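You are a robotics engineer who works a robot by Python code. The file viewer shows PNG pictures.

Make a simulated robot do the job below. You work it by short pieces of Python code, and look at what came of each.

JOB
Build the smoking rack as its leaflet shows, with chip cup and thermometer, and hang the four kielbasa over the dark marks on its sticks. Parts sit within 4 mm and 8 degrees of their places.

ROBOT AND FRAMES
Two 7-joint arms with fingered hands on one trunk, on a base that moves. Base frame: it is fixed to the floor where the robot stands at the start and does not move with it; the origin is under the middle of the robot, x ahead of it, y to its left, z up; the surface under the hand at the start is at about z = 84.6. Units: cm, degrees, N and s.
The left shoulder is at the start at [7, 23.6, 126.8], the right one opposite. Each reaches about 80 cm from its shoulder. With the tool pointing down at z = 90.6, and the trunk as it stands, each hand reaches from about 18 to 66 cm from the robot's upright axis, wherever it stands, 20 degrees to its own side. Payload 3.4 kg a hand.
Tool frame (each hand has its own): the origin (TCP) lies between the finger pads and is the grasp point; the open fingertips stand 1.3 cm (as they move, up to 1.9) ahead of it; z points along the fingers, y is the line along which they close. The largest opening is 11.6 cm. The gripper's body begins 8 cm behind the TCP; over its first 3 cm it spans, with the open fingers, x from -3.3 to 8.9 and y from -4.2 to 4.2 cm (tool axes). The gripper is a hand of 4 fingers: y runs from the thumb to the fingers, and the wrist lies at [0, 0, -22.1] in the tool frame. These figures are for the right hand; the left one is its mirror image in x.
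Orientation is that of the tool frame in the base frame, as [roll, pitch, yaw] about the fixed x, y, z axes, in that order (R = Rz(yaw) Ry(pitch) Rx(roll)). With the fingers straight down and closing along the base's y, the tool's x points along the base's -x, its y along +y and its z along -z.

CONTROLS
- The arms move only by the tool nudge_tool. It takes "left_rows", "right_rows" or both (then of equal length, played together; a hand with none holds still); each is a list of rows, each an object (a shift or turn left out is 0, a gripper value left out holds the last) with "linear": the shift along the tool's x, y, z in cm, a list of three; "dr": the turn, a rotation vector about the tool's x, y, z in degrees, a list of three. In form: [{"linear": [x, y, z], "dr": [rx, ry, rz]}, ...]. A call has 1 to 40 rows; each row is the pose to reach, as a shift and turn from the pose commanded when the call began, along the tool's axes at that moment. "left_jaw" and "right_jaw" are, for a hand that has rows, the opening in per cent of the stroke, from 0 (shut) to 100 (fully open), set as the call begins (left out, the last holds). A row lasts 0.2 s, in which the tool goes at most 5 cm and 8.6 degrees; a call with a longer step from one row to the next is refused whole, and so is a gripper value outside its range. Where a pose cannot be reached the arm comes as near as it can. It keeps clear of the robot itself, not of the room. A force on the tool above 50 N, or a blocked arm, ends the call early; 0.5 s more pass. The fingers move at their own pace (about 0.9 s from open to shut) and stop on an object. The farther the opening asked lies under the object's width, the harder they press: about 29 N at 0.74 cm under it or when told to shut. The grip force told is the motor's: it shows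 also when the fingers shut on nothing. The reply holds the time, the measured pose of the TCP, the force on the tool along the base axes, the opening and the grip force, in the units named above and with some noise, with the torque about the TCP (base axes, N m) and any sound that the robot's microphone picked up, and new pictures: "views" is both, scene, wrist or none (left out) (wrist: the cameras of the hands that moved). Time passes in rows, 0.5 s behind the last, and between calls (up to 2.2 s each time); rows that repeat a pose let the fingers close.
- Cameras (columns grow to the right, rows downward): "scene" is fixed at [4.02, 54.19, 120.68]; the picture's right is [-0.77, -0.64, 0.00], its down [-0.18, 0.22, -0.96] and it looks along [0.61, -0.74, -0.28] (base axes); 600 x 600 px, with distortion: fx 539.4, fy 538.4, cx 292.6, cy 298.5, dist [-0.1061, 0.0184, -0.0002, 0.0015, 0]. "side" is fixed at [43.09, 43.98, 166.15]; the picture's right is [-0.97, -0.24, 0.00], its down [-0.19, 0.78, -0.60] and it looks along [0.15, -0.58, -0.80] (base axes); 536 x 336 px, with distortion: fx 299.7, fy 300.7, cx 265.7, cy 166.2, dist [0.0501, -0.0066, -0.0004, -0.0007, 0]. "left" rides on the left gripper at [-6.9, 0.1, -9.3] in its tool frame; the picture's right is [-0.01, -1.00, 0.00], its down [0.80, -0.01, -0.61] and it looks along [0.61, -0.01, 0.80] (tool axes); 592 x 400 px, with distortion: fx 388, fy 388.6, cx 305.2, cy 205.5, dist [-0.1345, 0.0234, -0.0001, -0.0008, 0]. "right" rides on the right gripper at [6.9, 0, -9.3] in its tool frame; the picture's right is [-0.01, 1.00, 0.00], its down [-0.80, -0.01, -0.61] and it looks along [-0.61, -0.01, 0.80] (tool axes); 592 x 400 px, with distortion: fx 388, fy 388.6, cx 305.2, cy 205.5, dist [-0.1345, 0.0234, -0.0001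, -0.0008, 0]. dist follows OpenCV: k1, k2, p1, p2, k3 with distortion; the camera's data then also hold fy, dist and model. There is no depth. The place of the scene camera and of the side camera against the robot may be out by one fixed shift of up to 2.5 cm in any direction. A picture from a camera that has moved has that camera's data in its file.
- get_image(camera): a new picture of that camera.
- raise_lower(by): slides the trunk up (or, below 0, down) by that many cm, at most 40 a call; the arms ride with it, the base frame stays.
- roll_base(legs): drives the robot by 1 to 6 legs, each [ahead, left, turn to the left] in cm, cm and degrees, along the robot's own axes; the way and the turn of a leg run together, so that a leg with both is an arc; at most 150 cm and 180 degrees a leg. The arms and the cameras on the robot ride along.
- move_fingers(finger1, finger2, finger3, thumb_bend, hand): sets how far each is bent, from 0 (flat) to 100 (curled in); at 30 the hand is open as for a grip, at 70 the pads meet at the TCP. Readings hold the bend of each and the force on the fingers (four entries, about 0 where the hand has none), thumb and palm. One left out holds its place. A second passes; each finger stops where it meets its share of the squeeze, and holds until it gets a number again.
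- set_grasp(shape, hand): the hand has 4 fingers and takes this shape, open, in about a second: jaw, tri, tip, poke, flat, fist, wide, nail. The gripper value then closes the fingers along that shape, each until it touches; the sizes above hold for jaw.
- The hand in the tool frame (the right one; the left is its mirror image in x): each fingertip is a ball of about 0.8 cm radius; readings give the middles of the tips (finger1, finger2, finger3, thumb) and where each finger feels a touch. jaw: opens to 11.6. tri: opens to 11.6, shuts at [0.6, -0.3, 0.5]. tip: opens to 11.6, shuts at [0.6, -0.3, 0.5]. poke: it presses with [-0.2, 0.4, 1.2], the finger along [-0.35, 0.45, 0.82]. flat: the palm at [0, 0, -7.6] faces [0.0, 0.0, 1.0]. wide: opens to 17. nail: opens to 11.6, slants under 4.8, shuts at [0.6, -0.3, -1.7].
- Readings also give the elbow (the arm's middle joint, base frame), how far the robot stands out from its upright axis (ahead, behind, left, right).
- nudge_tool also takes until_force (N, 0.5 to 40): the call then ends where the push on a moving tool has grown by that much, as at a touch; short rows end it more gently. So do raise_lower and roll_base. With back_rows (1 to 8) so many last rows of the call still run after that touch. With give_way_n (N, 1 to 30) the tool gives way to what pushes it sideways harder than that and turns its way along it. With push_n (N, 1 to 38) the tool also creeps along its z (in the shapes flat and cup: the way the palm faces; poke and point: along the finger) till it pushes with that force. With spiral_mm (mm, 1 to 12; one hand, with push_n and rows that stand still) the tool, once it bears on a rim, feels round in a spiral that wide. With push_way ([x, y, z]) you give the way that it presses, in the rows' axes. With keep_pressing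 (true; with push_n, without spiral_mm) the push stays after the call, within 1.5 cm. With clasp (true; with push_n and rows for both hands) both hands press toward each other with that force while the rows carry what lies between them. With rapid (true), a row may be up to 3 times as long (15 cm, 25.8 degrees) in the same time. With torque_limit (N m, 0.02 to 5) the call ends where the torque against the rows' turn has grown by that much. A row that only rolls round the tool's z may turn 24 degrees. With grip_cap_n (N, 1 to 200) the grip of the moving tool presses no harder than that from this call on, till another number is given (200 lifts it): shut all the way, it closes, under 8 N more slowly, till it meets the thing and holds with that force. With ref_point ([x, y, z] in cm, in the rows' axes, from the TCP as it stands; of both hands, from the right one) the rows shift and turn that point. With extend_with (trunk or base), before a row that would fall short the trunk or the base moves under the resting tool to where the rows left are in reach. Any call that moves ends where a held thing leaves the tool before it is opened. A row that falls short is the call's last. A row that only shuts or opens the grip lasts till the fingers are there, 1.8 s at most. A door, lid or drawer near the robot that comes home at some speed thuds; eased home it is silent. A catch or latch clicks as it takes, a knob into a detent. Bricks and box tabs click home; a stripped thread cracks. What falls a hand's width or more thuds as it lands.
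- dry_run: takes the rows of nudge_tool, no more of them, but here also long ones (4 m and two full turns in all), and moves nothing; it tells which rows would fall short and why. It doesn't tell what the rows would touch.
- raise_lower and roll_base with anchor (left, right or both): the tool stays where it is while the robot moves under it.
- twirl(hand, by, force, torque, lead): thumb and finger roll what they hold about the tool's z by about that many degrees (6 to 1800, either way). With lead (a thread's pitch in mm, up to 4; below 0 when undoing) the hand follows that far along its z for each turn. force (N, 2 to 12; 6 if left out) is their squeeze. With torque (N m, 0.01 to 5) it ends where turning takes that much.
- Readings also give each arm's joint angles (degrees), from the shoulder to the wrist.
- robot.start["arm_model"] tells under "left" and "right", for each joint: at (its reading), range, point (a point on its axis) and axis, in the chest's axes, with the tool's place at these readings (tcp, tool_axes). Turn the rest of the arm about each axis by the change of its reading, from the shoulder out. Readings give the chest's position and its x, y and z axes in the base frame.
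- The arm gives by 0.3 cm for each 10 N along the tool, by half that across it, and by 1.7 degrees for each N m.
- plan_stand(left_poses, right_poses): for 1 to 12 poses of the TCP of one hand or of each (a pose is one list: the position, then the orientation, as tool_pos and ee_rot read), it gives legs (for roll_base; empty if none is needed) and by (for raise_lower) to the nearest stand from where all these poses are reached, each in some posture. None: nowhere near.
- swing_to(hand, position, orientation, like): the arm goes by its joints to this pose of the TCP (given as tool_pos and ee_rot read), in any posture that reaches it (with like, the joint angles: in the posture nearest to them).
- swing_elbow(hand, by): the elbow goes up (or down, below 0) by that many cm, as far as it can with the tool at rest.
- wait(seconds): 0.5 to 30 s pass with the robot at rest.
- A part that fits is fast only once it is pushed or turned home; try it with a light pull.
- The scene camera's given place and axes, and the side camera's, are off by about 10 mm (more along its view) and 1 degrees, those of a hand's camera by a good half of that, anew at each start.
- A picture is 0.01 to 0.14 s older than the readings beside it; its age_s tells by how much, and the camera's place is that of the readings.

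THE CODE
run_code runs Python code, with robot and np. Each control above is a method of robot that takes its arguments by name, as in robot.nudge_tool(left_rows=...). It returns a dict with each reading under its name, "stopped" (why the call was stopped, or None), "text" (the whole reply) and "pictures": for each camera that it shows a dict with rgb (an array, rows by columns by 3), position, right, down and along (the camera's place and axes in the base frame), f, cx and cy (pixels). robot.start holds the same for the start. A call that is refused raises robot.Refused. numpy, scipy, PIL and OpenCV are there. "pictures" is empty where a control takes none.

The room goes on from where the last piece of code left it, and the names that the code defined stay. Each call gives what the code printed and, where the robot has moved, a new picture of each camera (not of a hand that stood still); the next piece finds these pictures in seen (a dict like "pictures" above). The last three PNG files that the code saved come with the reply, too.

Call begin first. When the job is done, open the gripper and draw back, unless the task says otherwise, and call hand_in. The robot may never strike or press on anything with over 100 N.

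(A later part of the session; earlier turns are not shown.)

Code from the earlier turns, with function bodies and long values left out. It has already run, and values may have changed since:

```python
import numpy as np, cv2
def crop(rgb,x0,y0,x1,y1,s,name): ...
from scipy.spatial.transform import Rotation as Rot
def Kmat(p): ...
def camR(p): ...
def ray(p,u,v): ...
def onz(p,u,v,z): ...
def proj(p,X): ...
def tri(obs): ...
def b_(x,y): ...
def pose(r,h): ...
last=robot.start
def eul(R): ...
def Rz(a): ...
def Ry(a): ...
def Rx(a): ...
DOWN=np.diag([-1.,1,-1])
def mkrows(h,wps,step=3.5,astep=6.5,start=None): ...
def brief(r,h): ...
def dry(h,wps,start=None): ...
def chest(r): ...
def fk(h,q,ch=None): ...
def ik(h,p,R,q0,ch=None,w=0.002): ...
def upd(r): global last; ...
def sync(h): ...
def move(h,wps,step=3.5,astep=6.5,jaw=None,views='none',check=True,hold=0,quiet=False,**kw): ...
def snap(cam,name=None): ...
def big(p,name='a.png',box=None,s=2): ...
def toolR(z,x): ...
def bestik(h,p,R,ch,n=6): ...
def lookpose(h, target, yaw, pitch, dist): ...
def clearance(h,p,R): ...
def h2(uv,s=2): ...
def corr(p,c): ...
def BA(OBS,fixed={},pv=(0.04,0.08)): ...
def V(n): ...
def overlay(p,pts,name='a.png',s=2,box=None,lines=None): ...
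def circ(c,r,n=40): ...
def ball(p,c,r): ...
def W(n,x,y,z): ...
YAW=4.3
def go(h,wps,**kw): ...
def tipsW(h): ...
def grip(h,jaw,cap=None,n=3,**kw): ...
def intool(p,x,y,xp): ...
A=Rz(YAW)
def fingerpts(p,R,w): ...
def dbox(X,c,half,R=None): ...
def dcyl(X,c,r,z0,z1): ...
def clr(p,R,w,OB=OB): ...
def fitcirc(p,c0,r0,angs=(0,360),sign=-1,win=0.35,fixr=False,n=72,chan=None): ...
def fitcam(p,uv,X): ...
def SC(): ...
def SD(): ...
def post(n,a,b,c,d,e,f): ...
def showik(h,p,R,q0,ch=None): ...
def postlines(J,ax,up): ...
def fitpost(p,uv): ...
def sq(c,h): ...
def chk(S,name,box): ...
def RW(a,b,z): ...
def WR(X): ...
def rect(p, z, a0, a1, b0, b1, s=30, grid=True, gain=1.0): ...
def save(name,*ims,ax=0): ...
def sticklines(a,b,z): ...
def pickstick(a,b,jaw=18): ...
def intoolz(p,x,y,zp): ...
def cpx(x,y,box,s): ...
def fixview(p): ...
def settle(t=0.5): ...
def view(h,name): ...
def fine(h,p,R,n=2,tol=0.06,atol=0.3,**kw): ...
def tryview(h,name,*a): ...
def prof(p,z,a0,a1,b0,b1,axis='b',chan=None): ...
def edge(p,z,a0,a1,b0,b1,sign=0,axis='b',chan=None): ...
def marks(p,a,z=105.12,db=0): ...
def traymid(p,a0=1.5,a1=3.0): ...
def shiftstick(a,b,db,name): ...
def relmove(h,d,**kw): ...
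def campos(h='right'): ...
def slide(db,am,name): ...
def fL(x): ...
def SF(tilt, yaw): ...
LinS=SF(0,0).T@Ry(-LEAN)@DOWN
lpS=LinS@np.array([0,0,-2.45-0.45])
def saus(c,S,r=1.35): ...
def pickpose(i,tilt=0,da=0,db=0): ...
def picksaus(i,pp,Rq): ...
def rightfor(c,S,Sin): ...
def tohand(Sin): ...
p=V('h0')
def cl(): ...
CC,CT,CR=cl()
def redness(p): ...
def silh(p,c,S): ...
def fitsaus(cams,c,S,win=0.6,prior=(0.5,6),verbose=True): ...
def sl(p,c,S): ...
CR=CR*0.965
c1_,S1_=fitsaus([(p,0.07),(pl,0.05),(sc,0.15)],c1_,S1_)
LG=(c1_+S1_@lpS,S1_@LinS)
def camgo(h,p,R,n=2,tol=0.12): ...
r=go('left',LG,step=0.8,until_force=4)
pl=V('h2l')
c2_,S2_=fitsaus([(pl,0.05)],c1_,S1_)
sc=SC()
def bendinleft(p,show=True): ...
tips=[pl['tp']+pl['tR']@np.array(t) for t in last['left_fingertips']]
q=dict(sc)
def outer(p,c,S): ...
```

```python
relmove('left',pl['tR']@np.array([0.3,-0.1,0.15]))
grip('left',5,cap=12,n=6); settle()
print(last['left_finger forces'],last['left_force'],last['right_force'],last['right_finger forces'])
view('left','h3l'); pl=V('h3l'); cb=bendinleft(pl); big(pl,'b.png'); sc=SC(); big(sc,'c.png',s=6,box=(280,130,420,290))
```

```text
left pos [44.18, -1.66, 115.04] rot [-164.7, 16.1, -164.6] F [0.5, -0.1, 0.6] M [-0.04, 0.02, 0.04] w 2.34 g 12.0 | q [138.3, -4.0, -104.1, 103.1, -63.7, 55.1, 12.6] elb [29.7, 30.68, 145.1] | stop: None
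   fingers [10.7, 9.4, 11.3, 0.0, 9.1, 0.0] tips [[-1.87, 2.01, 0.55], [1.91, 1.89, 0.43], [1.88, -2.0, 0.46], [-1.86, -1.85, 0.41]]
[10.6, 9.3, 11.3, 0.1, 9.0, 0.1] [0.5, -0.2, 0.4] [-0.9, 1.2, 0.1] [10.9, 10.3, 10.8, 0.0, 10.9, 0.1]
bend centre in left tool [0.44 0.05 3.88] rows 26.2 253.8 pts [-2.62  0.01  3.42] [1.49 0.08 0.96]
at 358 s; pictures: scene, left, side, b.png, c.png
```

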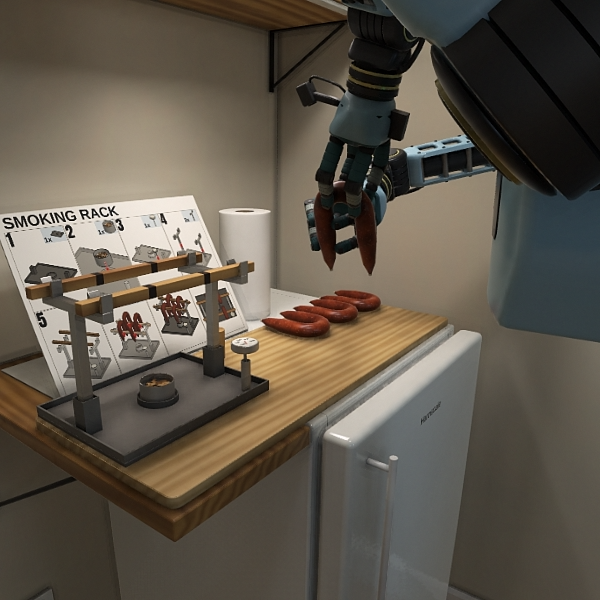

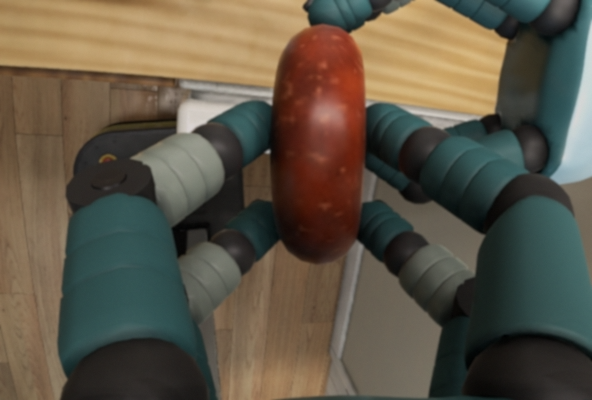

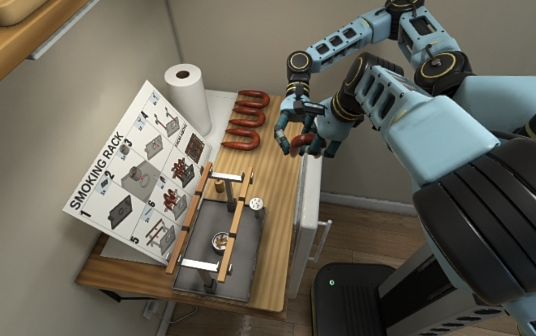

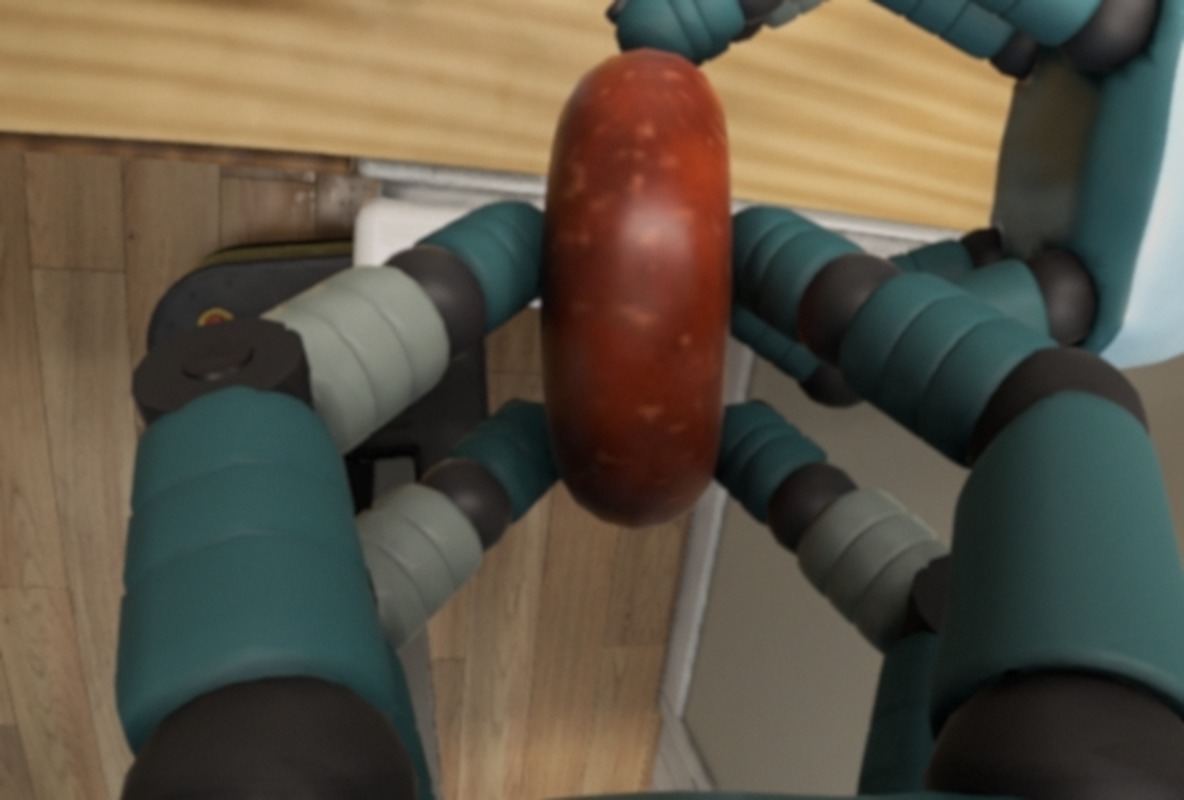

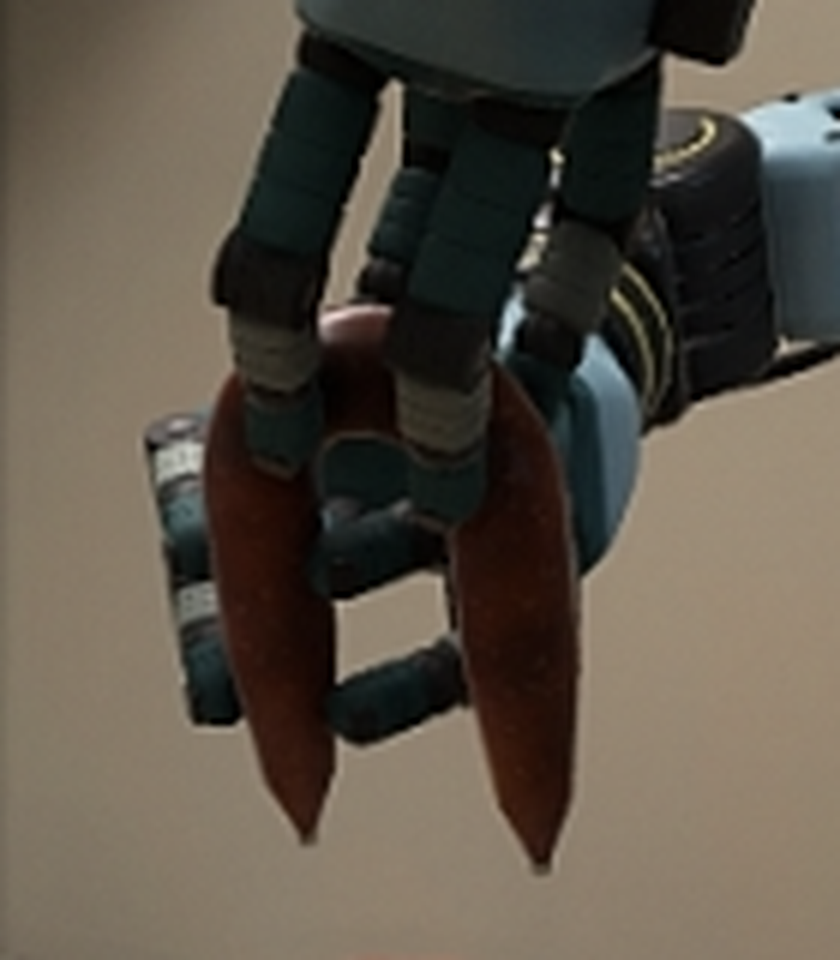

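```python
def letgo():
    grip('right',32,n=4); settle(); p0,R0_=pose(last,'right')
    r=go('right',(p0-R0_[:,2]*4,R0_),step=0.7,until_force=4,quiet=True); assert not r['stopped']
    go('right',(p0-R0_[:,2]*9+[-1.5,0,1],R0_),step=2,jaw=100,quiet=True)
    settle(); print('left',last['left_finger forces'],last['left_force'])
letgo()
view('left','h4l'); pl=V('h4l'); view('right','h4'); p=V('h4'); sc=SC()
cg=pl['tp']+pl['tR']@np.array([0.1,0,3.0]); Sg=pl['tR']@LinS.T
c3,S3=fitsaus([(p,0.07),(pl,0.07),(sc,0.15)],cg,Sg); SinL=(pl['tR'].T@(c3-pl['tp']),pl['tR'].T@S3); print(SinL, np.degrees(Rot.from_matrix(SinL[1]@LinS).as_rotvec()))
overlay(p,[],'a.png',lines=sl(p,c3,S3)); overlay(sc,[],'c.png',s=6,box=(280,150,420,290),lines=sl(sc,c3,S3))
```

```text
right pos [48.27, -3.16, 109.96] rot [178.5, -70.0, 100.7] F [0.2, -0.1, 0.6] M [0.04, -0.01, 0.02] w 3.69 g 0.1 | q [50.4, 91.7, -65.7, 121.0, 157.8, -54.4, -3.5] elb [27.76, -41.19, 125.12] | stop: None
   fingers [0.1, 0.0, 0.0, 0.0, 0.0, 0.1] tips [[1.87, 2.58, 0.37], [-1.9, 2.65, 0.5], [-1.91, -2.69, 0.41], [1.88, -2.73, 0.56]]
left [9.8, 9.5, 9.6, 0.0, 9.0, 0.0] [0.1, -0.1, 0.1]
fit [ 0.07  0.04  0.58 -5.67 -2.31  0.81] [66, 24, 66] med 0.39
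(array([-0.14, -0.12,  2.48]), array([[ 0.28, -0.96, -0.04],
       [-0.1 ,  0.01, -0.99],
       [ 0.95,  0.29, -0.1 ]])) [ 5.63 -1.36 -2.17]
at 365 s; pictures: scene, right, side, a.png, c.png
```

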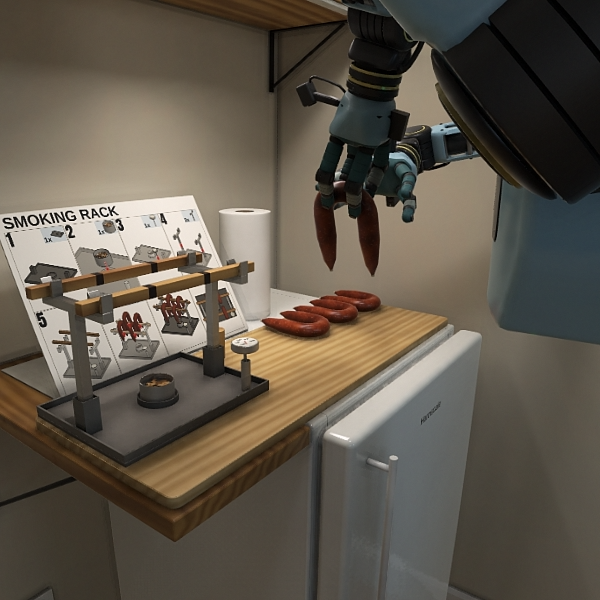

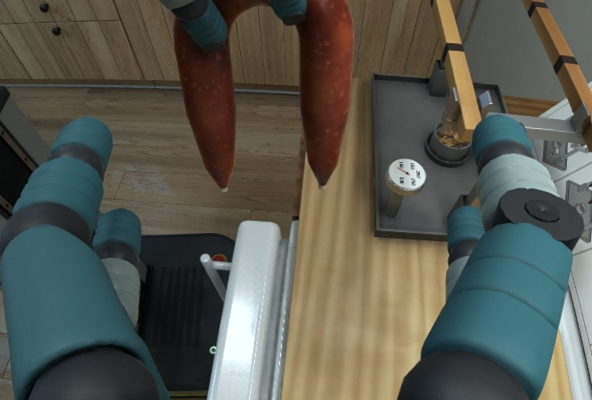

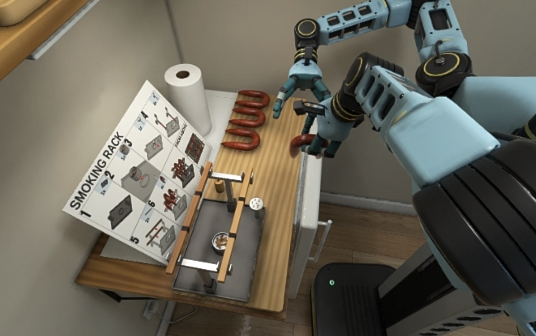

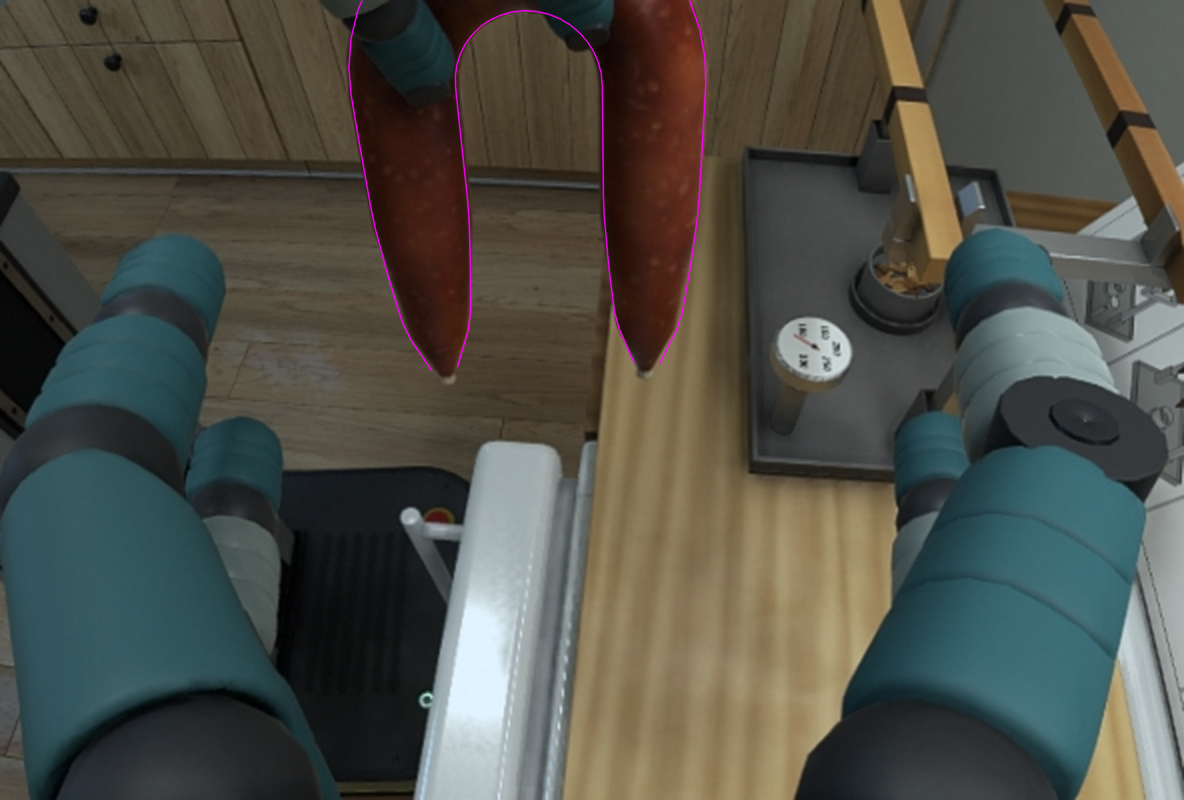

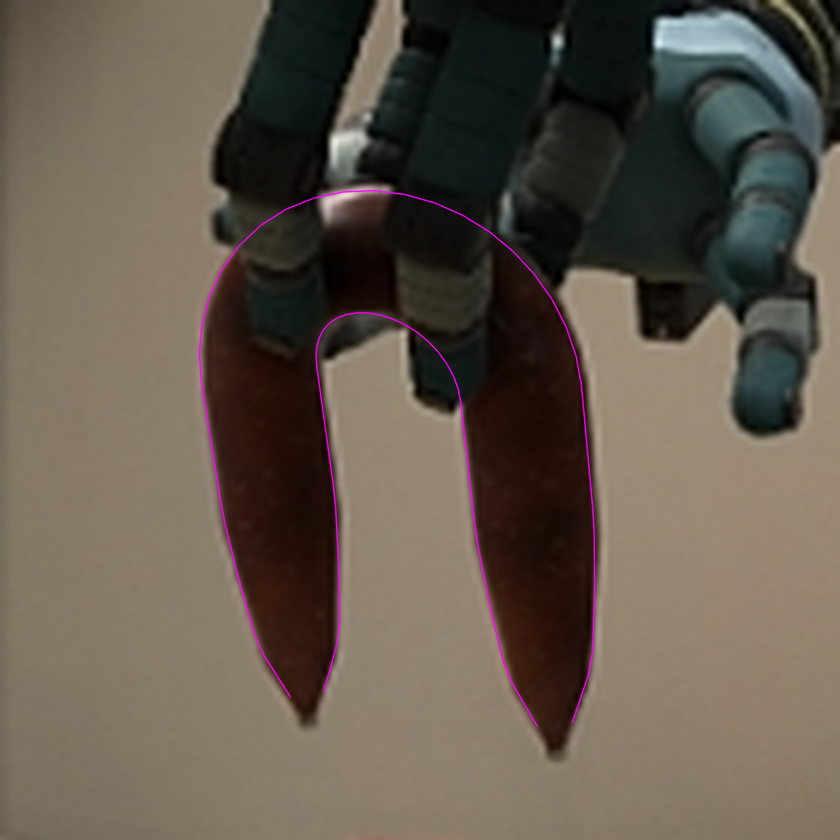

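```python
import time; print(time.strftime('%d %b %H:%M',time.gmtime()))
ROBS=(RW(1,-21,114),Rz(YAW)@Rx(78)@Rz(-90)@DOWN)
def observe():
    go('right',[([54,-13,114],Rz(8)@Rx(74)@Rz(-90)@DOWN),ROBS],quiet=True)
observe(); brief(last,'right')
SV=SF(0,YAW)
def leftfor(c,S): R=S@SinL[1].T; return (np.array(c)-R@SinL[0],R)
def carry(a,b,zc=118.5):
    go('left',[leftfor([46,4,zc],SF(5,10)),leftfor(RW(a,b,zc),SV)],step=2.5,astep=5,quiet=True)
    go('left',leftfor(RW(a,b,115.5),SV),step=1.5)
def look(tag,mark=None):
    global SinL
    view('left',tag+'l'); pl=V(tag+'l'); view('right',tag); p=V(tag); sc=SC()
    c,S=fitsaus([(p,0.07),(pl,0.07),(sc,0.15)],pl['tp']+pl['tR']@SinL[0],pl['tR']@SinL[1],win=0.5,prior=(0.3,3))
    print('centre',WR(c),'rot vs plumb',np.degrees(Rot.from_matrix(A.T@S@SV.T@A).as_rotvec()),'F',last['left_force'])
    overlay(p,[],'a.png',lines=sl(p,c,S)); overlay(pl,[] if mark is None else mark,'b.png',lines=sl(pl,c,S)); overlay(sc,[],'c.png',s=4,box=(20,150,280,390),lines=sl(sc,c,S))
    return c,S,pl,p
carry(5.1,-4.41)
c,S,pl,p=look('g1')
```

```text
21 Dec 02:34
DRY: right hand would fall short: row 3, 4, 5, 6 (row 3: joint 5 at its end (1 is at the shoulder); short by 3.4 cm and 1.0 degrees; another posture of the arm reaches the last pose; with extend_with the robot looks for a place from which the rows are in reach)
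right fingertips at the last pose, as now bent (base frame): [[71.9, -3.6, 115.9], [71.9, -4.4, 112.2], [58.8, -5.3, 112.2], [58.7, -4.5, 115.9]]
Traceback (most recent call last):
  File "code75", line 6, in <module>
    observe(); brief(last,'right')
    ~~~~~~~^^
  File "code75", line 5, in observe
    go('right',[([54,-13,114],Rz(8)@Rx(74)@Rz(-90)@DOWN),ROBS],quiet=True)
    ~~^^^^^^^^^^^^^^^^^^^^^^^^^^^^^^^^^^^^^^^^^^^^^^^^^^^^^^^^^^^^^^^^^^^^
  File "code15", line 4, in go
    sync(h); return move(h,wps,**kw)
                    ~~~~^^^^^^^^^^^^
  File "code4", line 30, in move
    if 'every row is in reach' not in t: print('DRY:',t); raise RuntimeError('not reachable')
                                                          ^^^^^^^^^^^^^^^^^^^^^^^^^^^^^^^^^^^
RuntimeError: not reachable
at 365 s; pictures: scene, side
```

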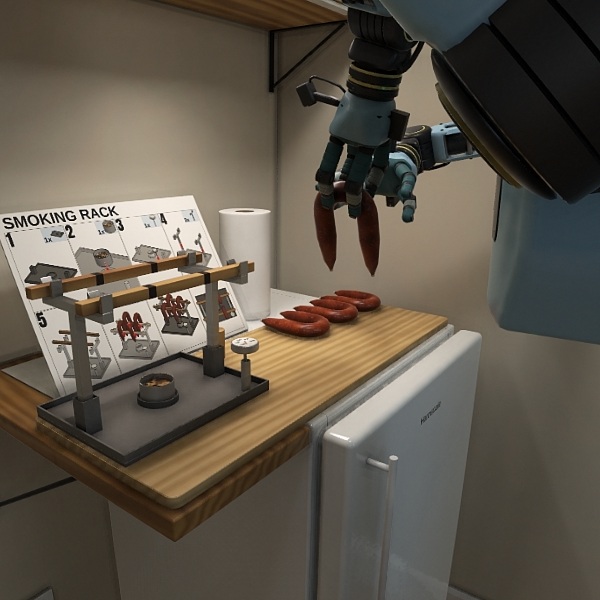

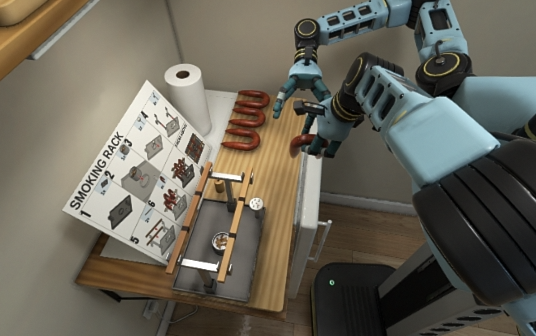

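```python
r=upd(robot.swing_elbow(hand='right',by=-12)); brief(r,'right')
ROBS=(RW(1,-21,113),Rz(YAW)@Rx(76)@Rz(-90)@DOWN)
def observe():
    go('right',[([54,-13,113],Rz(8)@Rx(72)@Rz(-90)@DOWN),ROBS],quiet=True)
observe(); brief(last,'right')
SV=SF(0,YAW)
def leftfor(c,S): R=S@SinL[1].T; return (np.array(c)-R@SinL[0],R)
def carry(a,b,zc=118.5):
    go('left',[leftfor([46,4,zc],SF(5,10)),leftfor(RW(a,b,zc),SV)],step=2.5,astep=5,quiet=True)
    go('left',leftfor(RW(a,b,115.5),SV),step=1.5)
def look(tag,mark=None):
    view('left',tag+'l'); pl=V(tag+'l'); view('right',tag); p=V(tag); sc=SC()
    c,S=fitsaus([(p,0.07),(pl,0.07),(sc,0.15)],pl['tp']+pl['tR']@SinL[0],pl['tR']@SinL[1],win=0.5,prior=(0.3,3))
    print('centre',WR(c),'rot vs plumb',np.degrees(Rot.from_matrix(A.T@S@SV.T@A).as_rotvec()),'F',last['left_force'])
    overlay(p,[],'a.png',lines=sl(p,c,S)); overlay(pl,[] if mark is None else mark,'b.png',lines=sl(pl,c,S)); overlay(sc,[],'c.png',s=4,box=(20,150,280,390),lines=sl(sc,c,S))
    return c,S,pl,p
carry(5.1,-4.41)
c,S,pl,p=look('g1')
```

```text
right pos [48.12, -11.6, 113.95] rot [178.5, -70.0, 100.4] F [0.4, -0.5, 0.3] M [0.03, 0.02, 0.0] w 11.58 g 0.0 | q [148.5, 113.3, -142.0, 115.4, 141.1, -82.1, 15.3] elb [22.42, -40.67, 116.25] | stop: None
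right pos [64.96, -4.75, 112.91] rot [-179.7, -76.2, 94.4] F [0.0, 0.0, -1.2] M [0.03, -0.02, 0.0] w 11.58 g 0.0 | q [67.5, 65.8, -71.0, 78.8, 157.9, -70.9, 1.1] elb [37.32, -35.74, 120.59] | stop: None
DRY: left hand would fall short: row 14 (row 14: the arm would meet the robot's body; short by 1.1 cm and 0.0 degrees; the last pose is in reach with the trunk moved by 5.0 cm; with extend_with the robot looks for a place from which the rows are in reach)
left fingertips at the last pose, as now bent (base frame): [[69.2, 13.7, 121.3], [65.6, 13.4, 120.2], [65.8, 9.8, 119.8], [69.4, 10.0, 120.9]]
Traceback (most recent call last):
  File "code76", line 18, in <module>
    carry(5.1,-4.41)
    ~~~~~^^^^^^^^^^^
  File "code76", line 10, in carry
    go('left',[leftfor([46,4,zc],SF(5,10)),leftfor(RW(a,b,zc),SV)],step=2.5,astep=5,quiet=True)
    ~~^^^^^^^^^^^^^^^^^^^^^^^^^^^^^^^^^^^^^^^^^^^^^^^^^^^^^^^^^^^^^^^^^^^^^^^^^^^^^^^^^^^^^^^^^
  File "code15", line 4, in go
    sync(h); return move(h,wps,**kw)
                    ~~~~^^^^^^^^^^^^
  File "code4", line 30, in move
    if 'every row is in reach' not in t: print('DRY:',t); raise RuntimeError('not reachable')
                                                          ^^^^^^^^^^^^^^^^^^^^^^^^^^^^^^^^^^^
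RuntimeError: not reachable
at 370 s; pictures: scene, right, side
```

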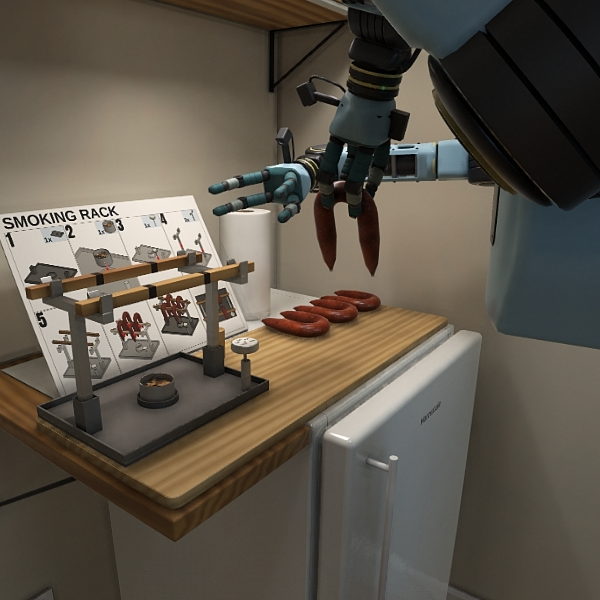

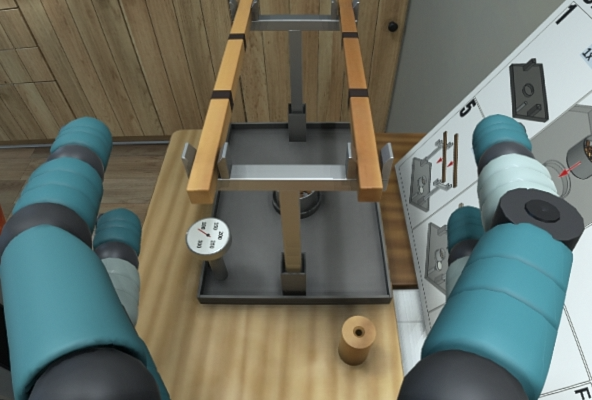

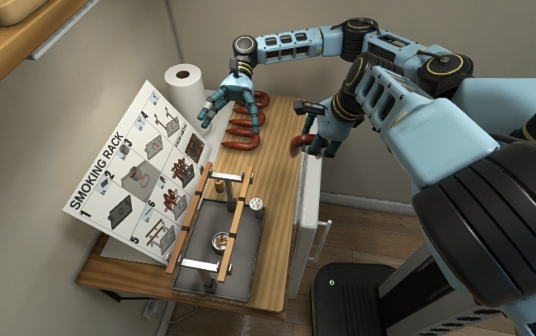

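```python
print(last['chest position'])
r=upd(robot.raise_lower(by=6)); print(r['chest position']); brief(r,'left'); brief(r,'right')
carry(5.1,-4.41,117.5)
c,S,pl,p=look('g1')
```

```text
[8.49, 6.65, 124.88]
[8.55, 6.69, 130.86]
left pos [44.25, -1.64, 121.12] rot [-164.8, 16.1, -164.6] F [-0.4, 0.3, -2.0] M [-0.01, 0.01, -0.02] w 2.3 g 12.1 | q [138.8, -3.9, -103.8, 102.7, -62.9, 55.5, 11.9] elb [28.86, 30.4, 150.96] | stop: None
right pos [65.05, -4.86, 118.7] rot [-179.8, -76.2, 94.1] F [0.0, -0.5, 0.1] M [0.04, 0.01, 0.0] w 11.58 g 0.1 | q [67.5, 65.9, -71.1, 78.7, 157.9, -70.7, 1.0] elb [37.63, -35.41, 126.72] | stop: None
left pos [67.21, 11.85, 117.87] rot [173.5, 16.9, -178.1] F [0.2, 0.4, -1.4] M [0.0, 0.01, 0.0] w 2.33 g 12.3 | q [113.1, -14.3, -116.7, 45.1, -68.0, 77.1, -44.0] elb [35.5, 27.44, 139.77] | stop: None
   err [-0.08  0.14  0.03] [ 0.23 -0.37 -0.15]
fit [-0.2   0.09  0.16  2.67  0.17  0.11] [62, 24, 69] med 0.62
centre [  4.88  -4.31 115.64] rot vs plumb [ 2.9  -0.15 -0.02] F [-0.8, 1.2, -1.0]
at 378 s; pictures: scene, right, left, side, a.png, b.png, c.png
```

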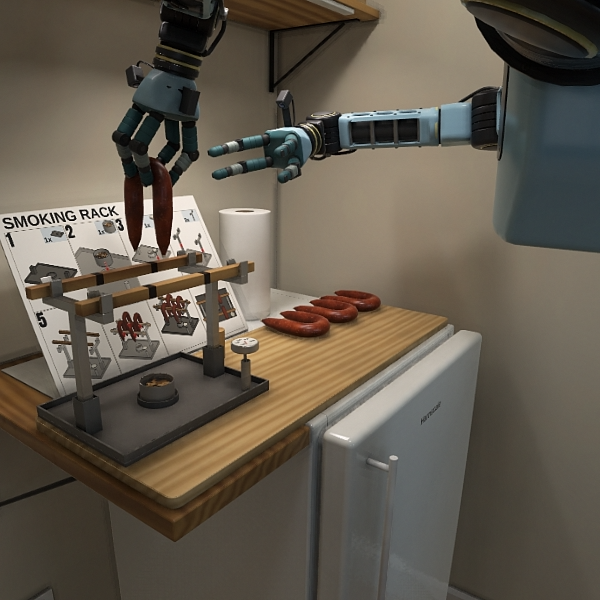

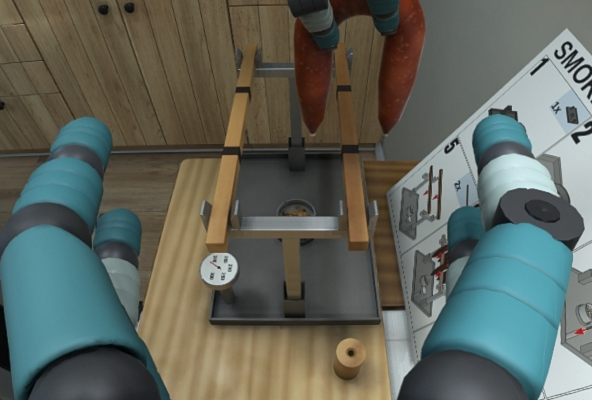

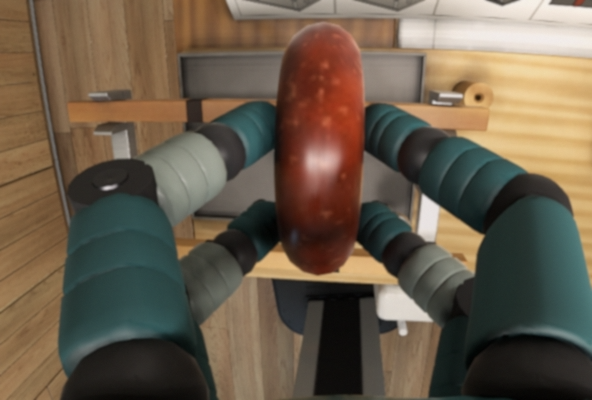

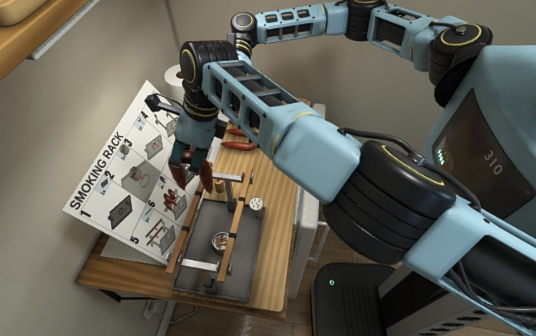

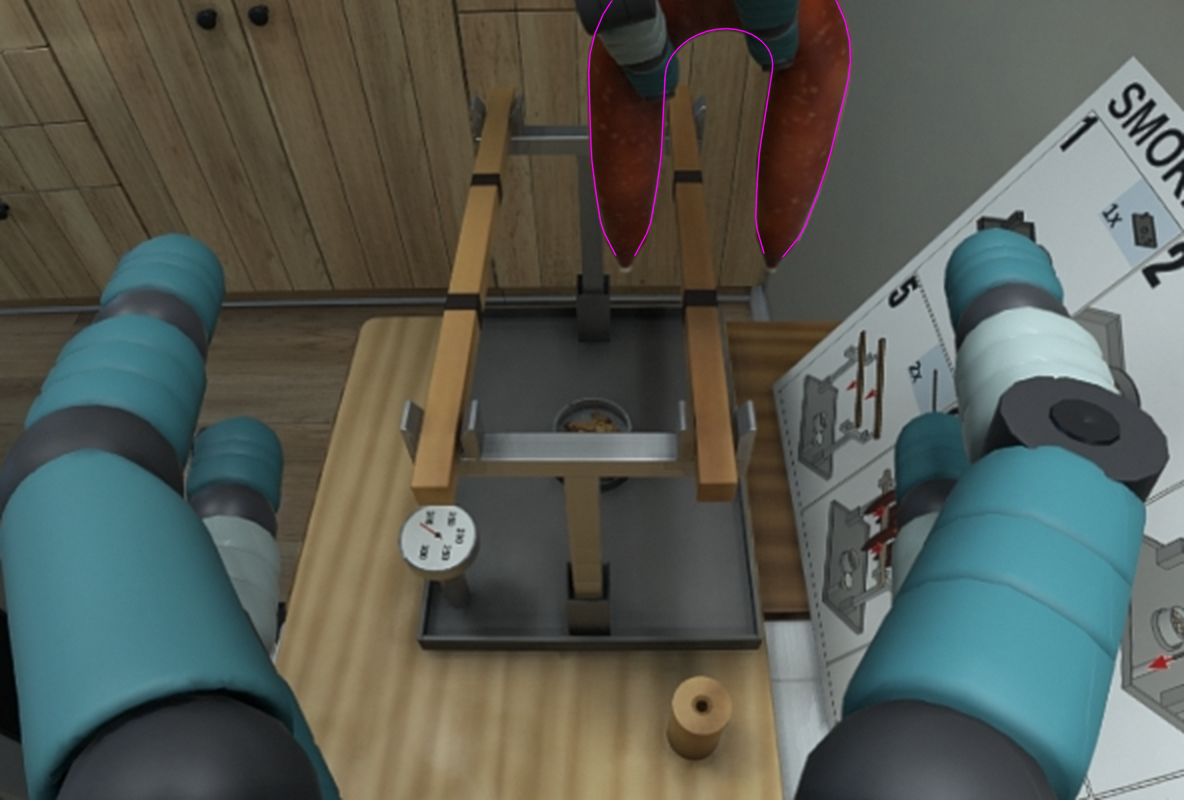

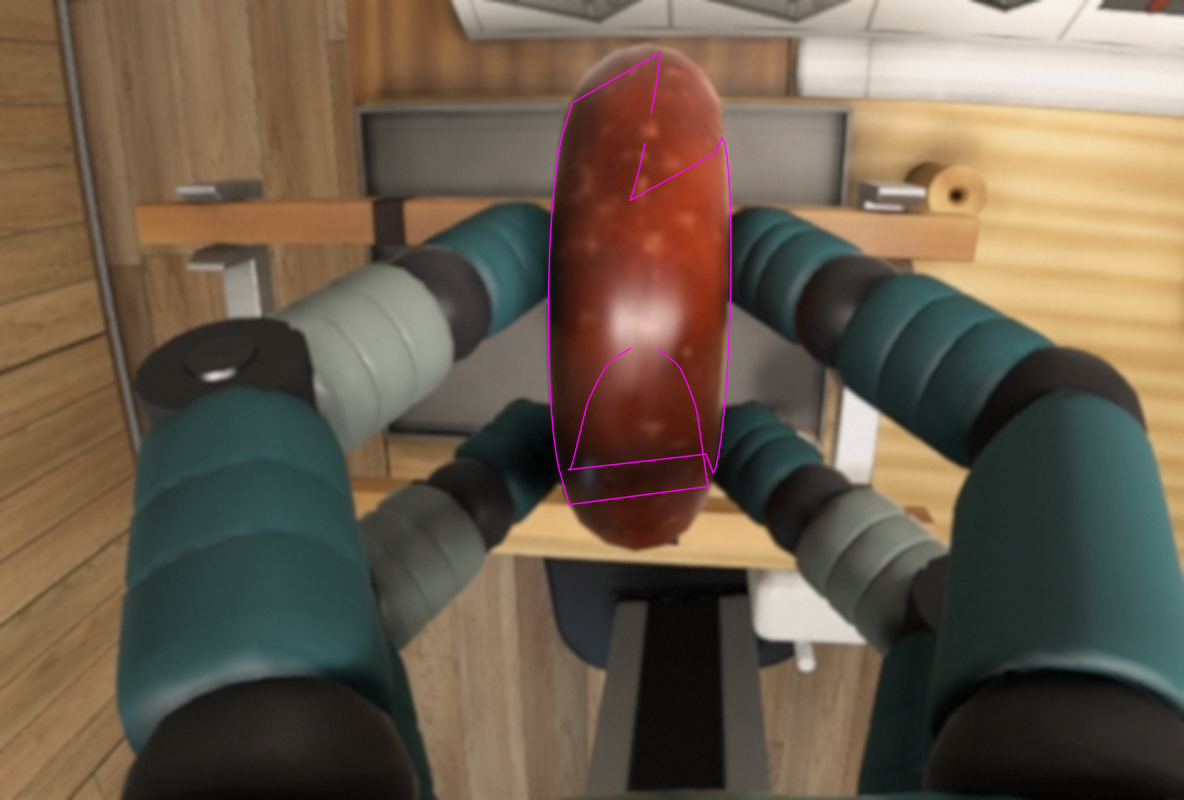

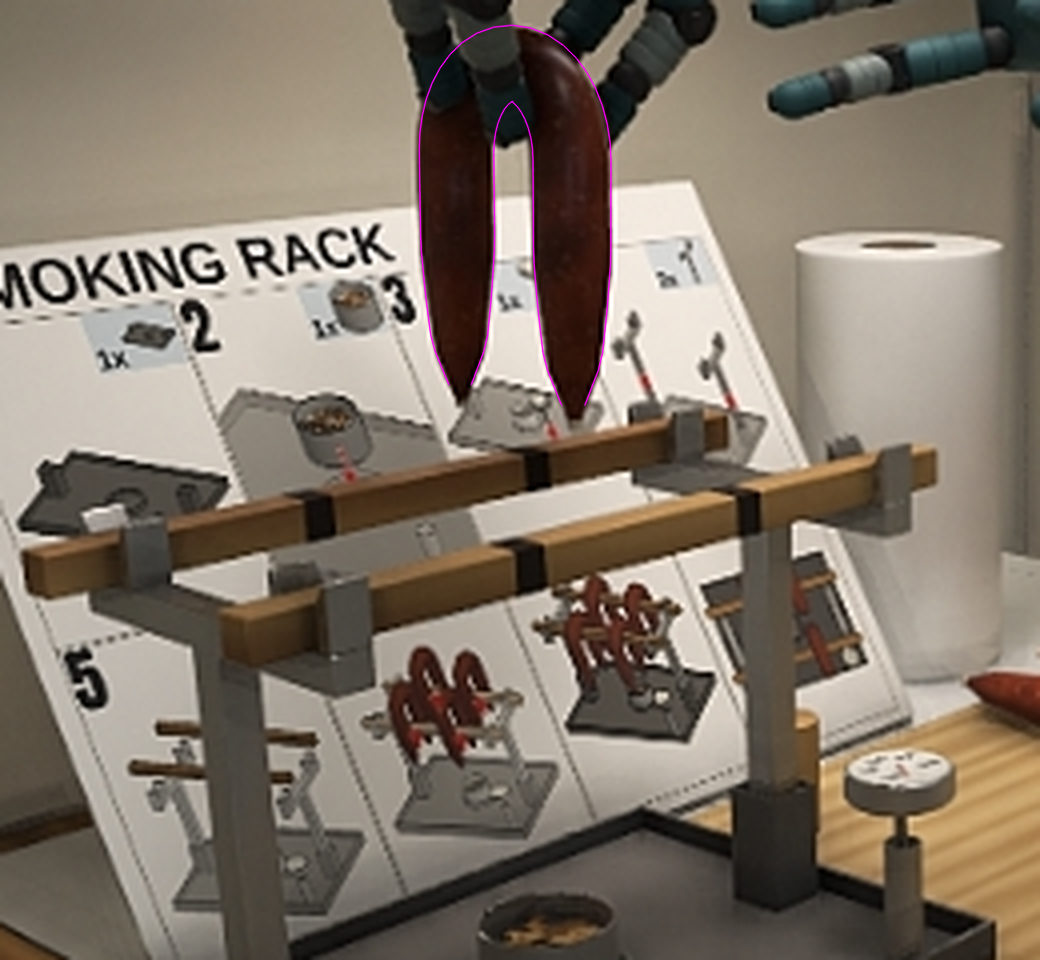

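```python
def setL(c,S,pl):
    global SinL
    SinL=(pl['tR'].T@(c-pl['tp']),pl['tR'].T@S)
setL(c,S,pl)
def lmove(c,S,**kw):
    # move so that the camera-derived tool pose puts the sausage at (c,S)
    v=view('left','tmp'); tp,tR=leftfor(c,S); p0,R0_=pose(last,'left')
    return go('left',(p0+tp-v['tp'],tR@v['tR'].T@R0_),quiet=True,**kw)
lmove(RW(5.1,-4.41,114),SV,step=1)
r=lmove(RW(5.1,-4.41,105.0),SV,step=0.7,until_force=3); print(r['stopped'])
c,S,pl,p=look('g2')
save('b.png',rect(pl,105.12,-1,11,-17,9,42))
```

```text
None
fit [-0.03 -0.    0.06 -0.19 -0.6  -0.48] [47, 24, 42] med 0.62
centre [  4.98  -4.46 105.04] rot vs plumb [-0.05 -0.49 -0.06] F [-0.2, -1.1, -1.9]
at 385 s; pictures: scene, left, side, a.png, c.png, b.png
```

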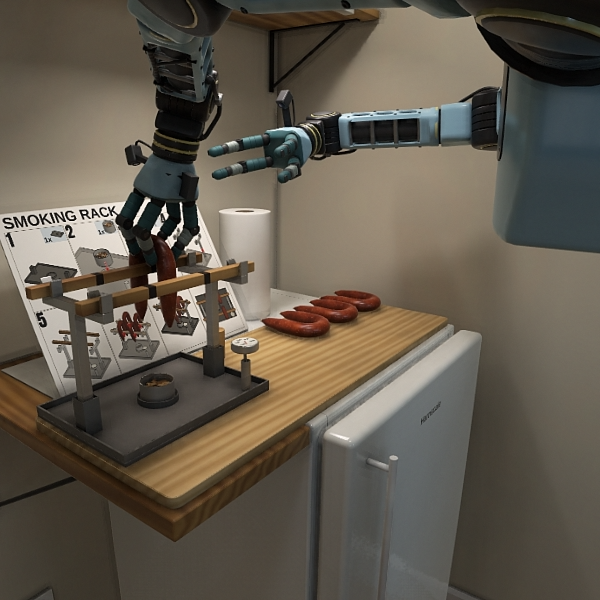

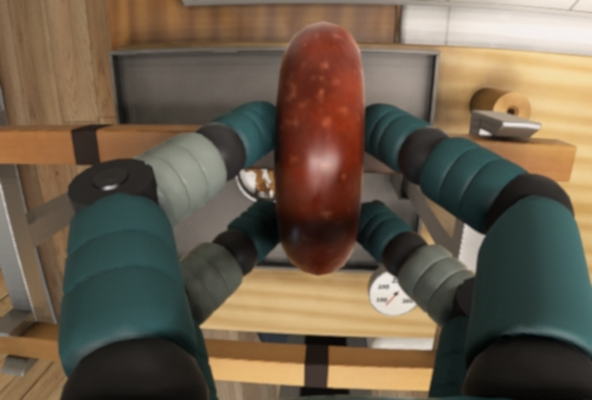

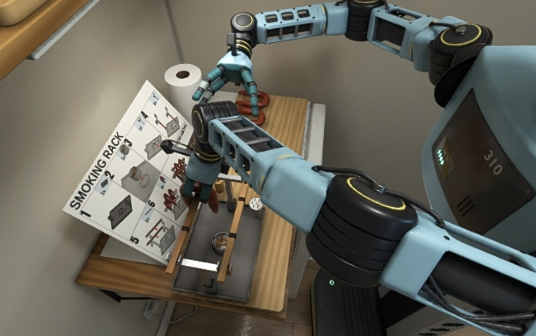

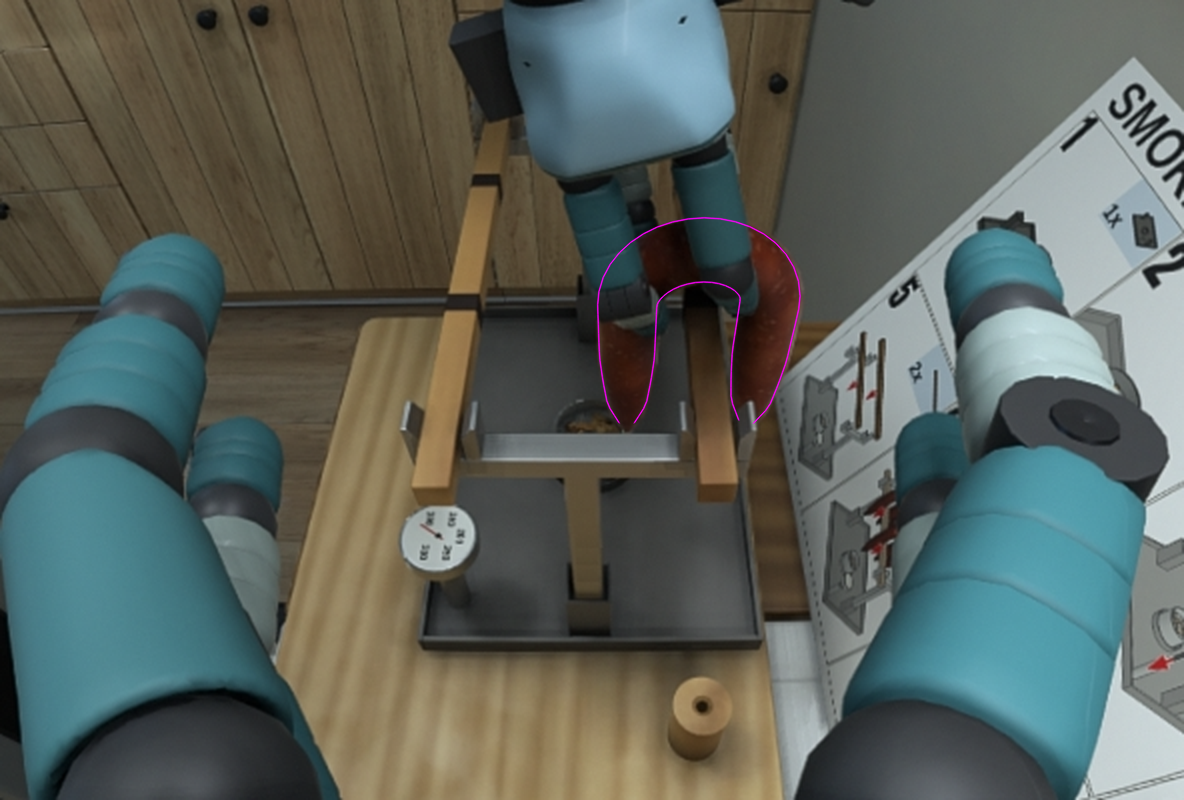

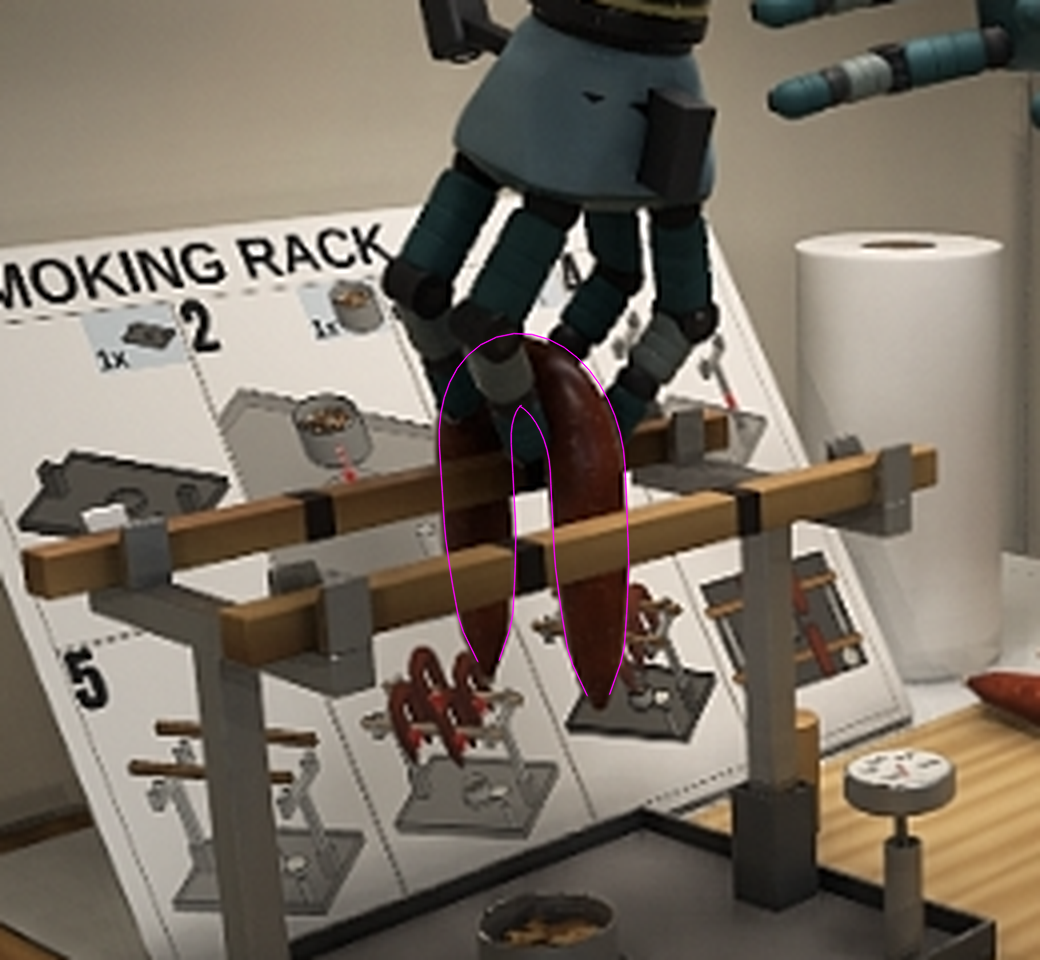

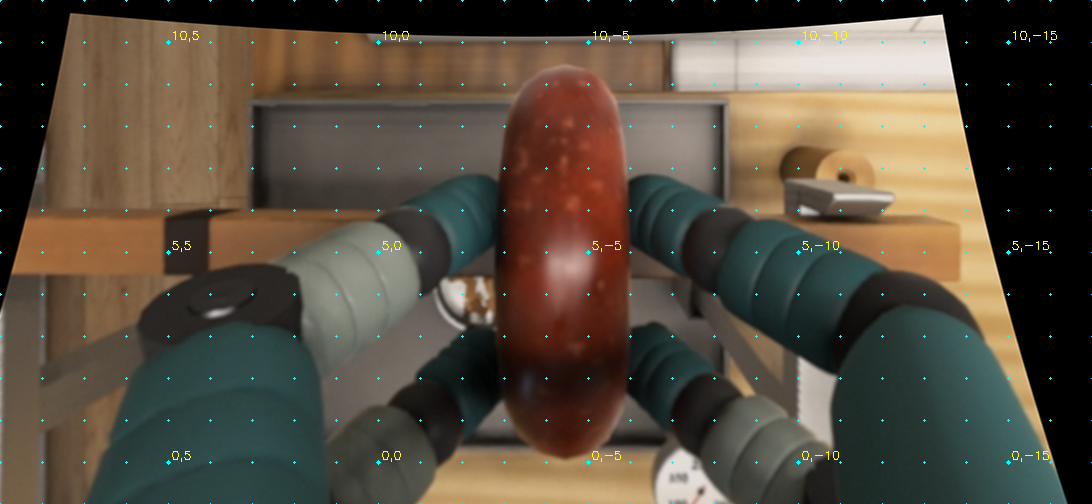

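```python
setL(c,S,pl)
r=lmove(RW(5.08,-4.40,102.7),SV,step=0.12,until_force=2.5); print(r['stopped'])
c,S,pl,p=look('g3')
save('b.png',rect(pl,105.12,-1,11,-17,9,42))
```

```text
stopped in row 14 (left hand): the force on the tool changed by as much as was asked; the commanded pose now lies on the row's line, as far along as the tool got
fit [ 0.01 -0.06 -0.02 -1.16 -2.19  0.64] [37, 24, 43] med 0.63
centre [  5.1   -4.36 103.81] rot vs plumb [-1.22 -2.61  0.58] F [0.2, 0.2, 0.7]
at 390 s; pictures: scene, left, side, a.png, c.png, b.png
```

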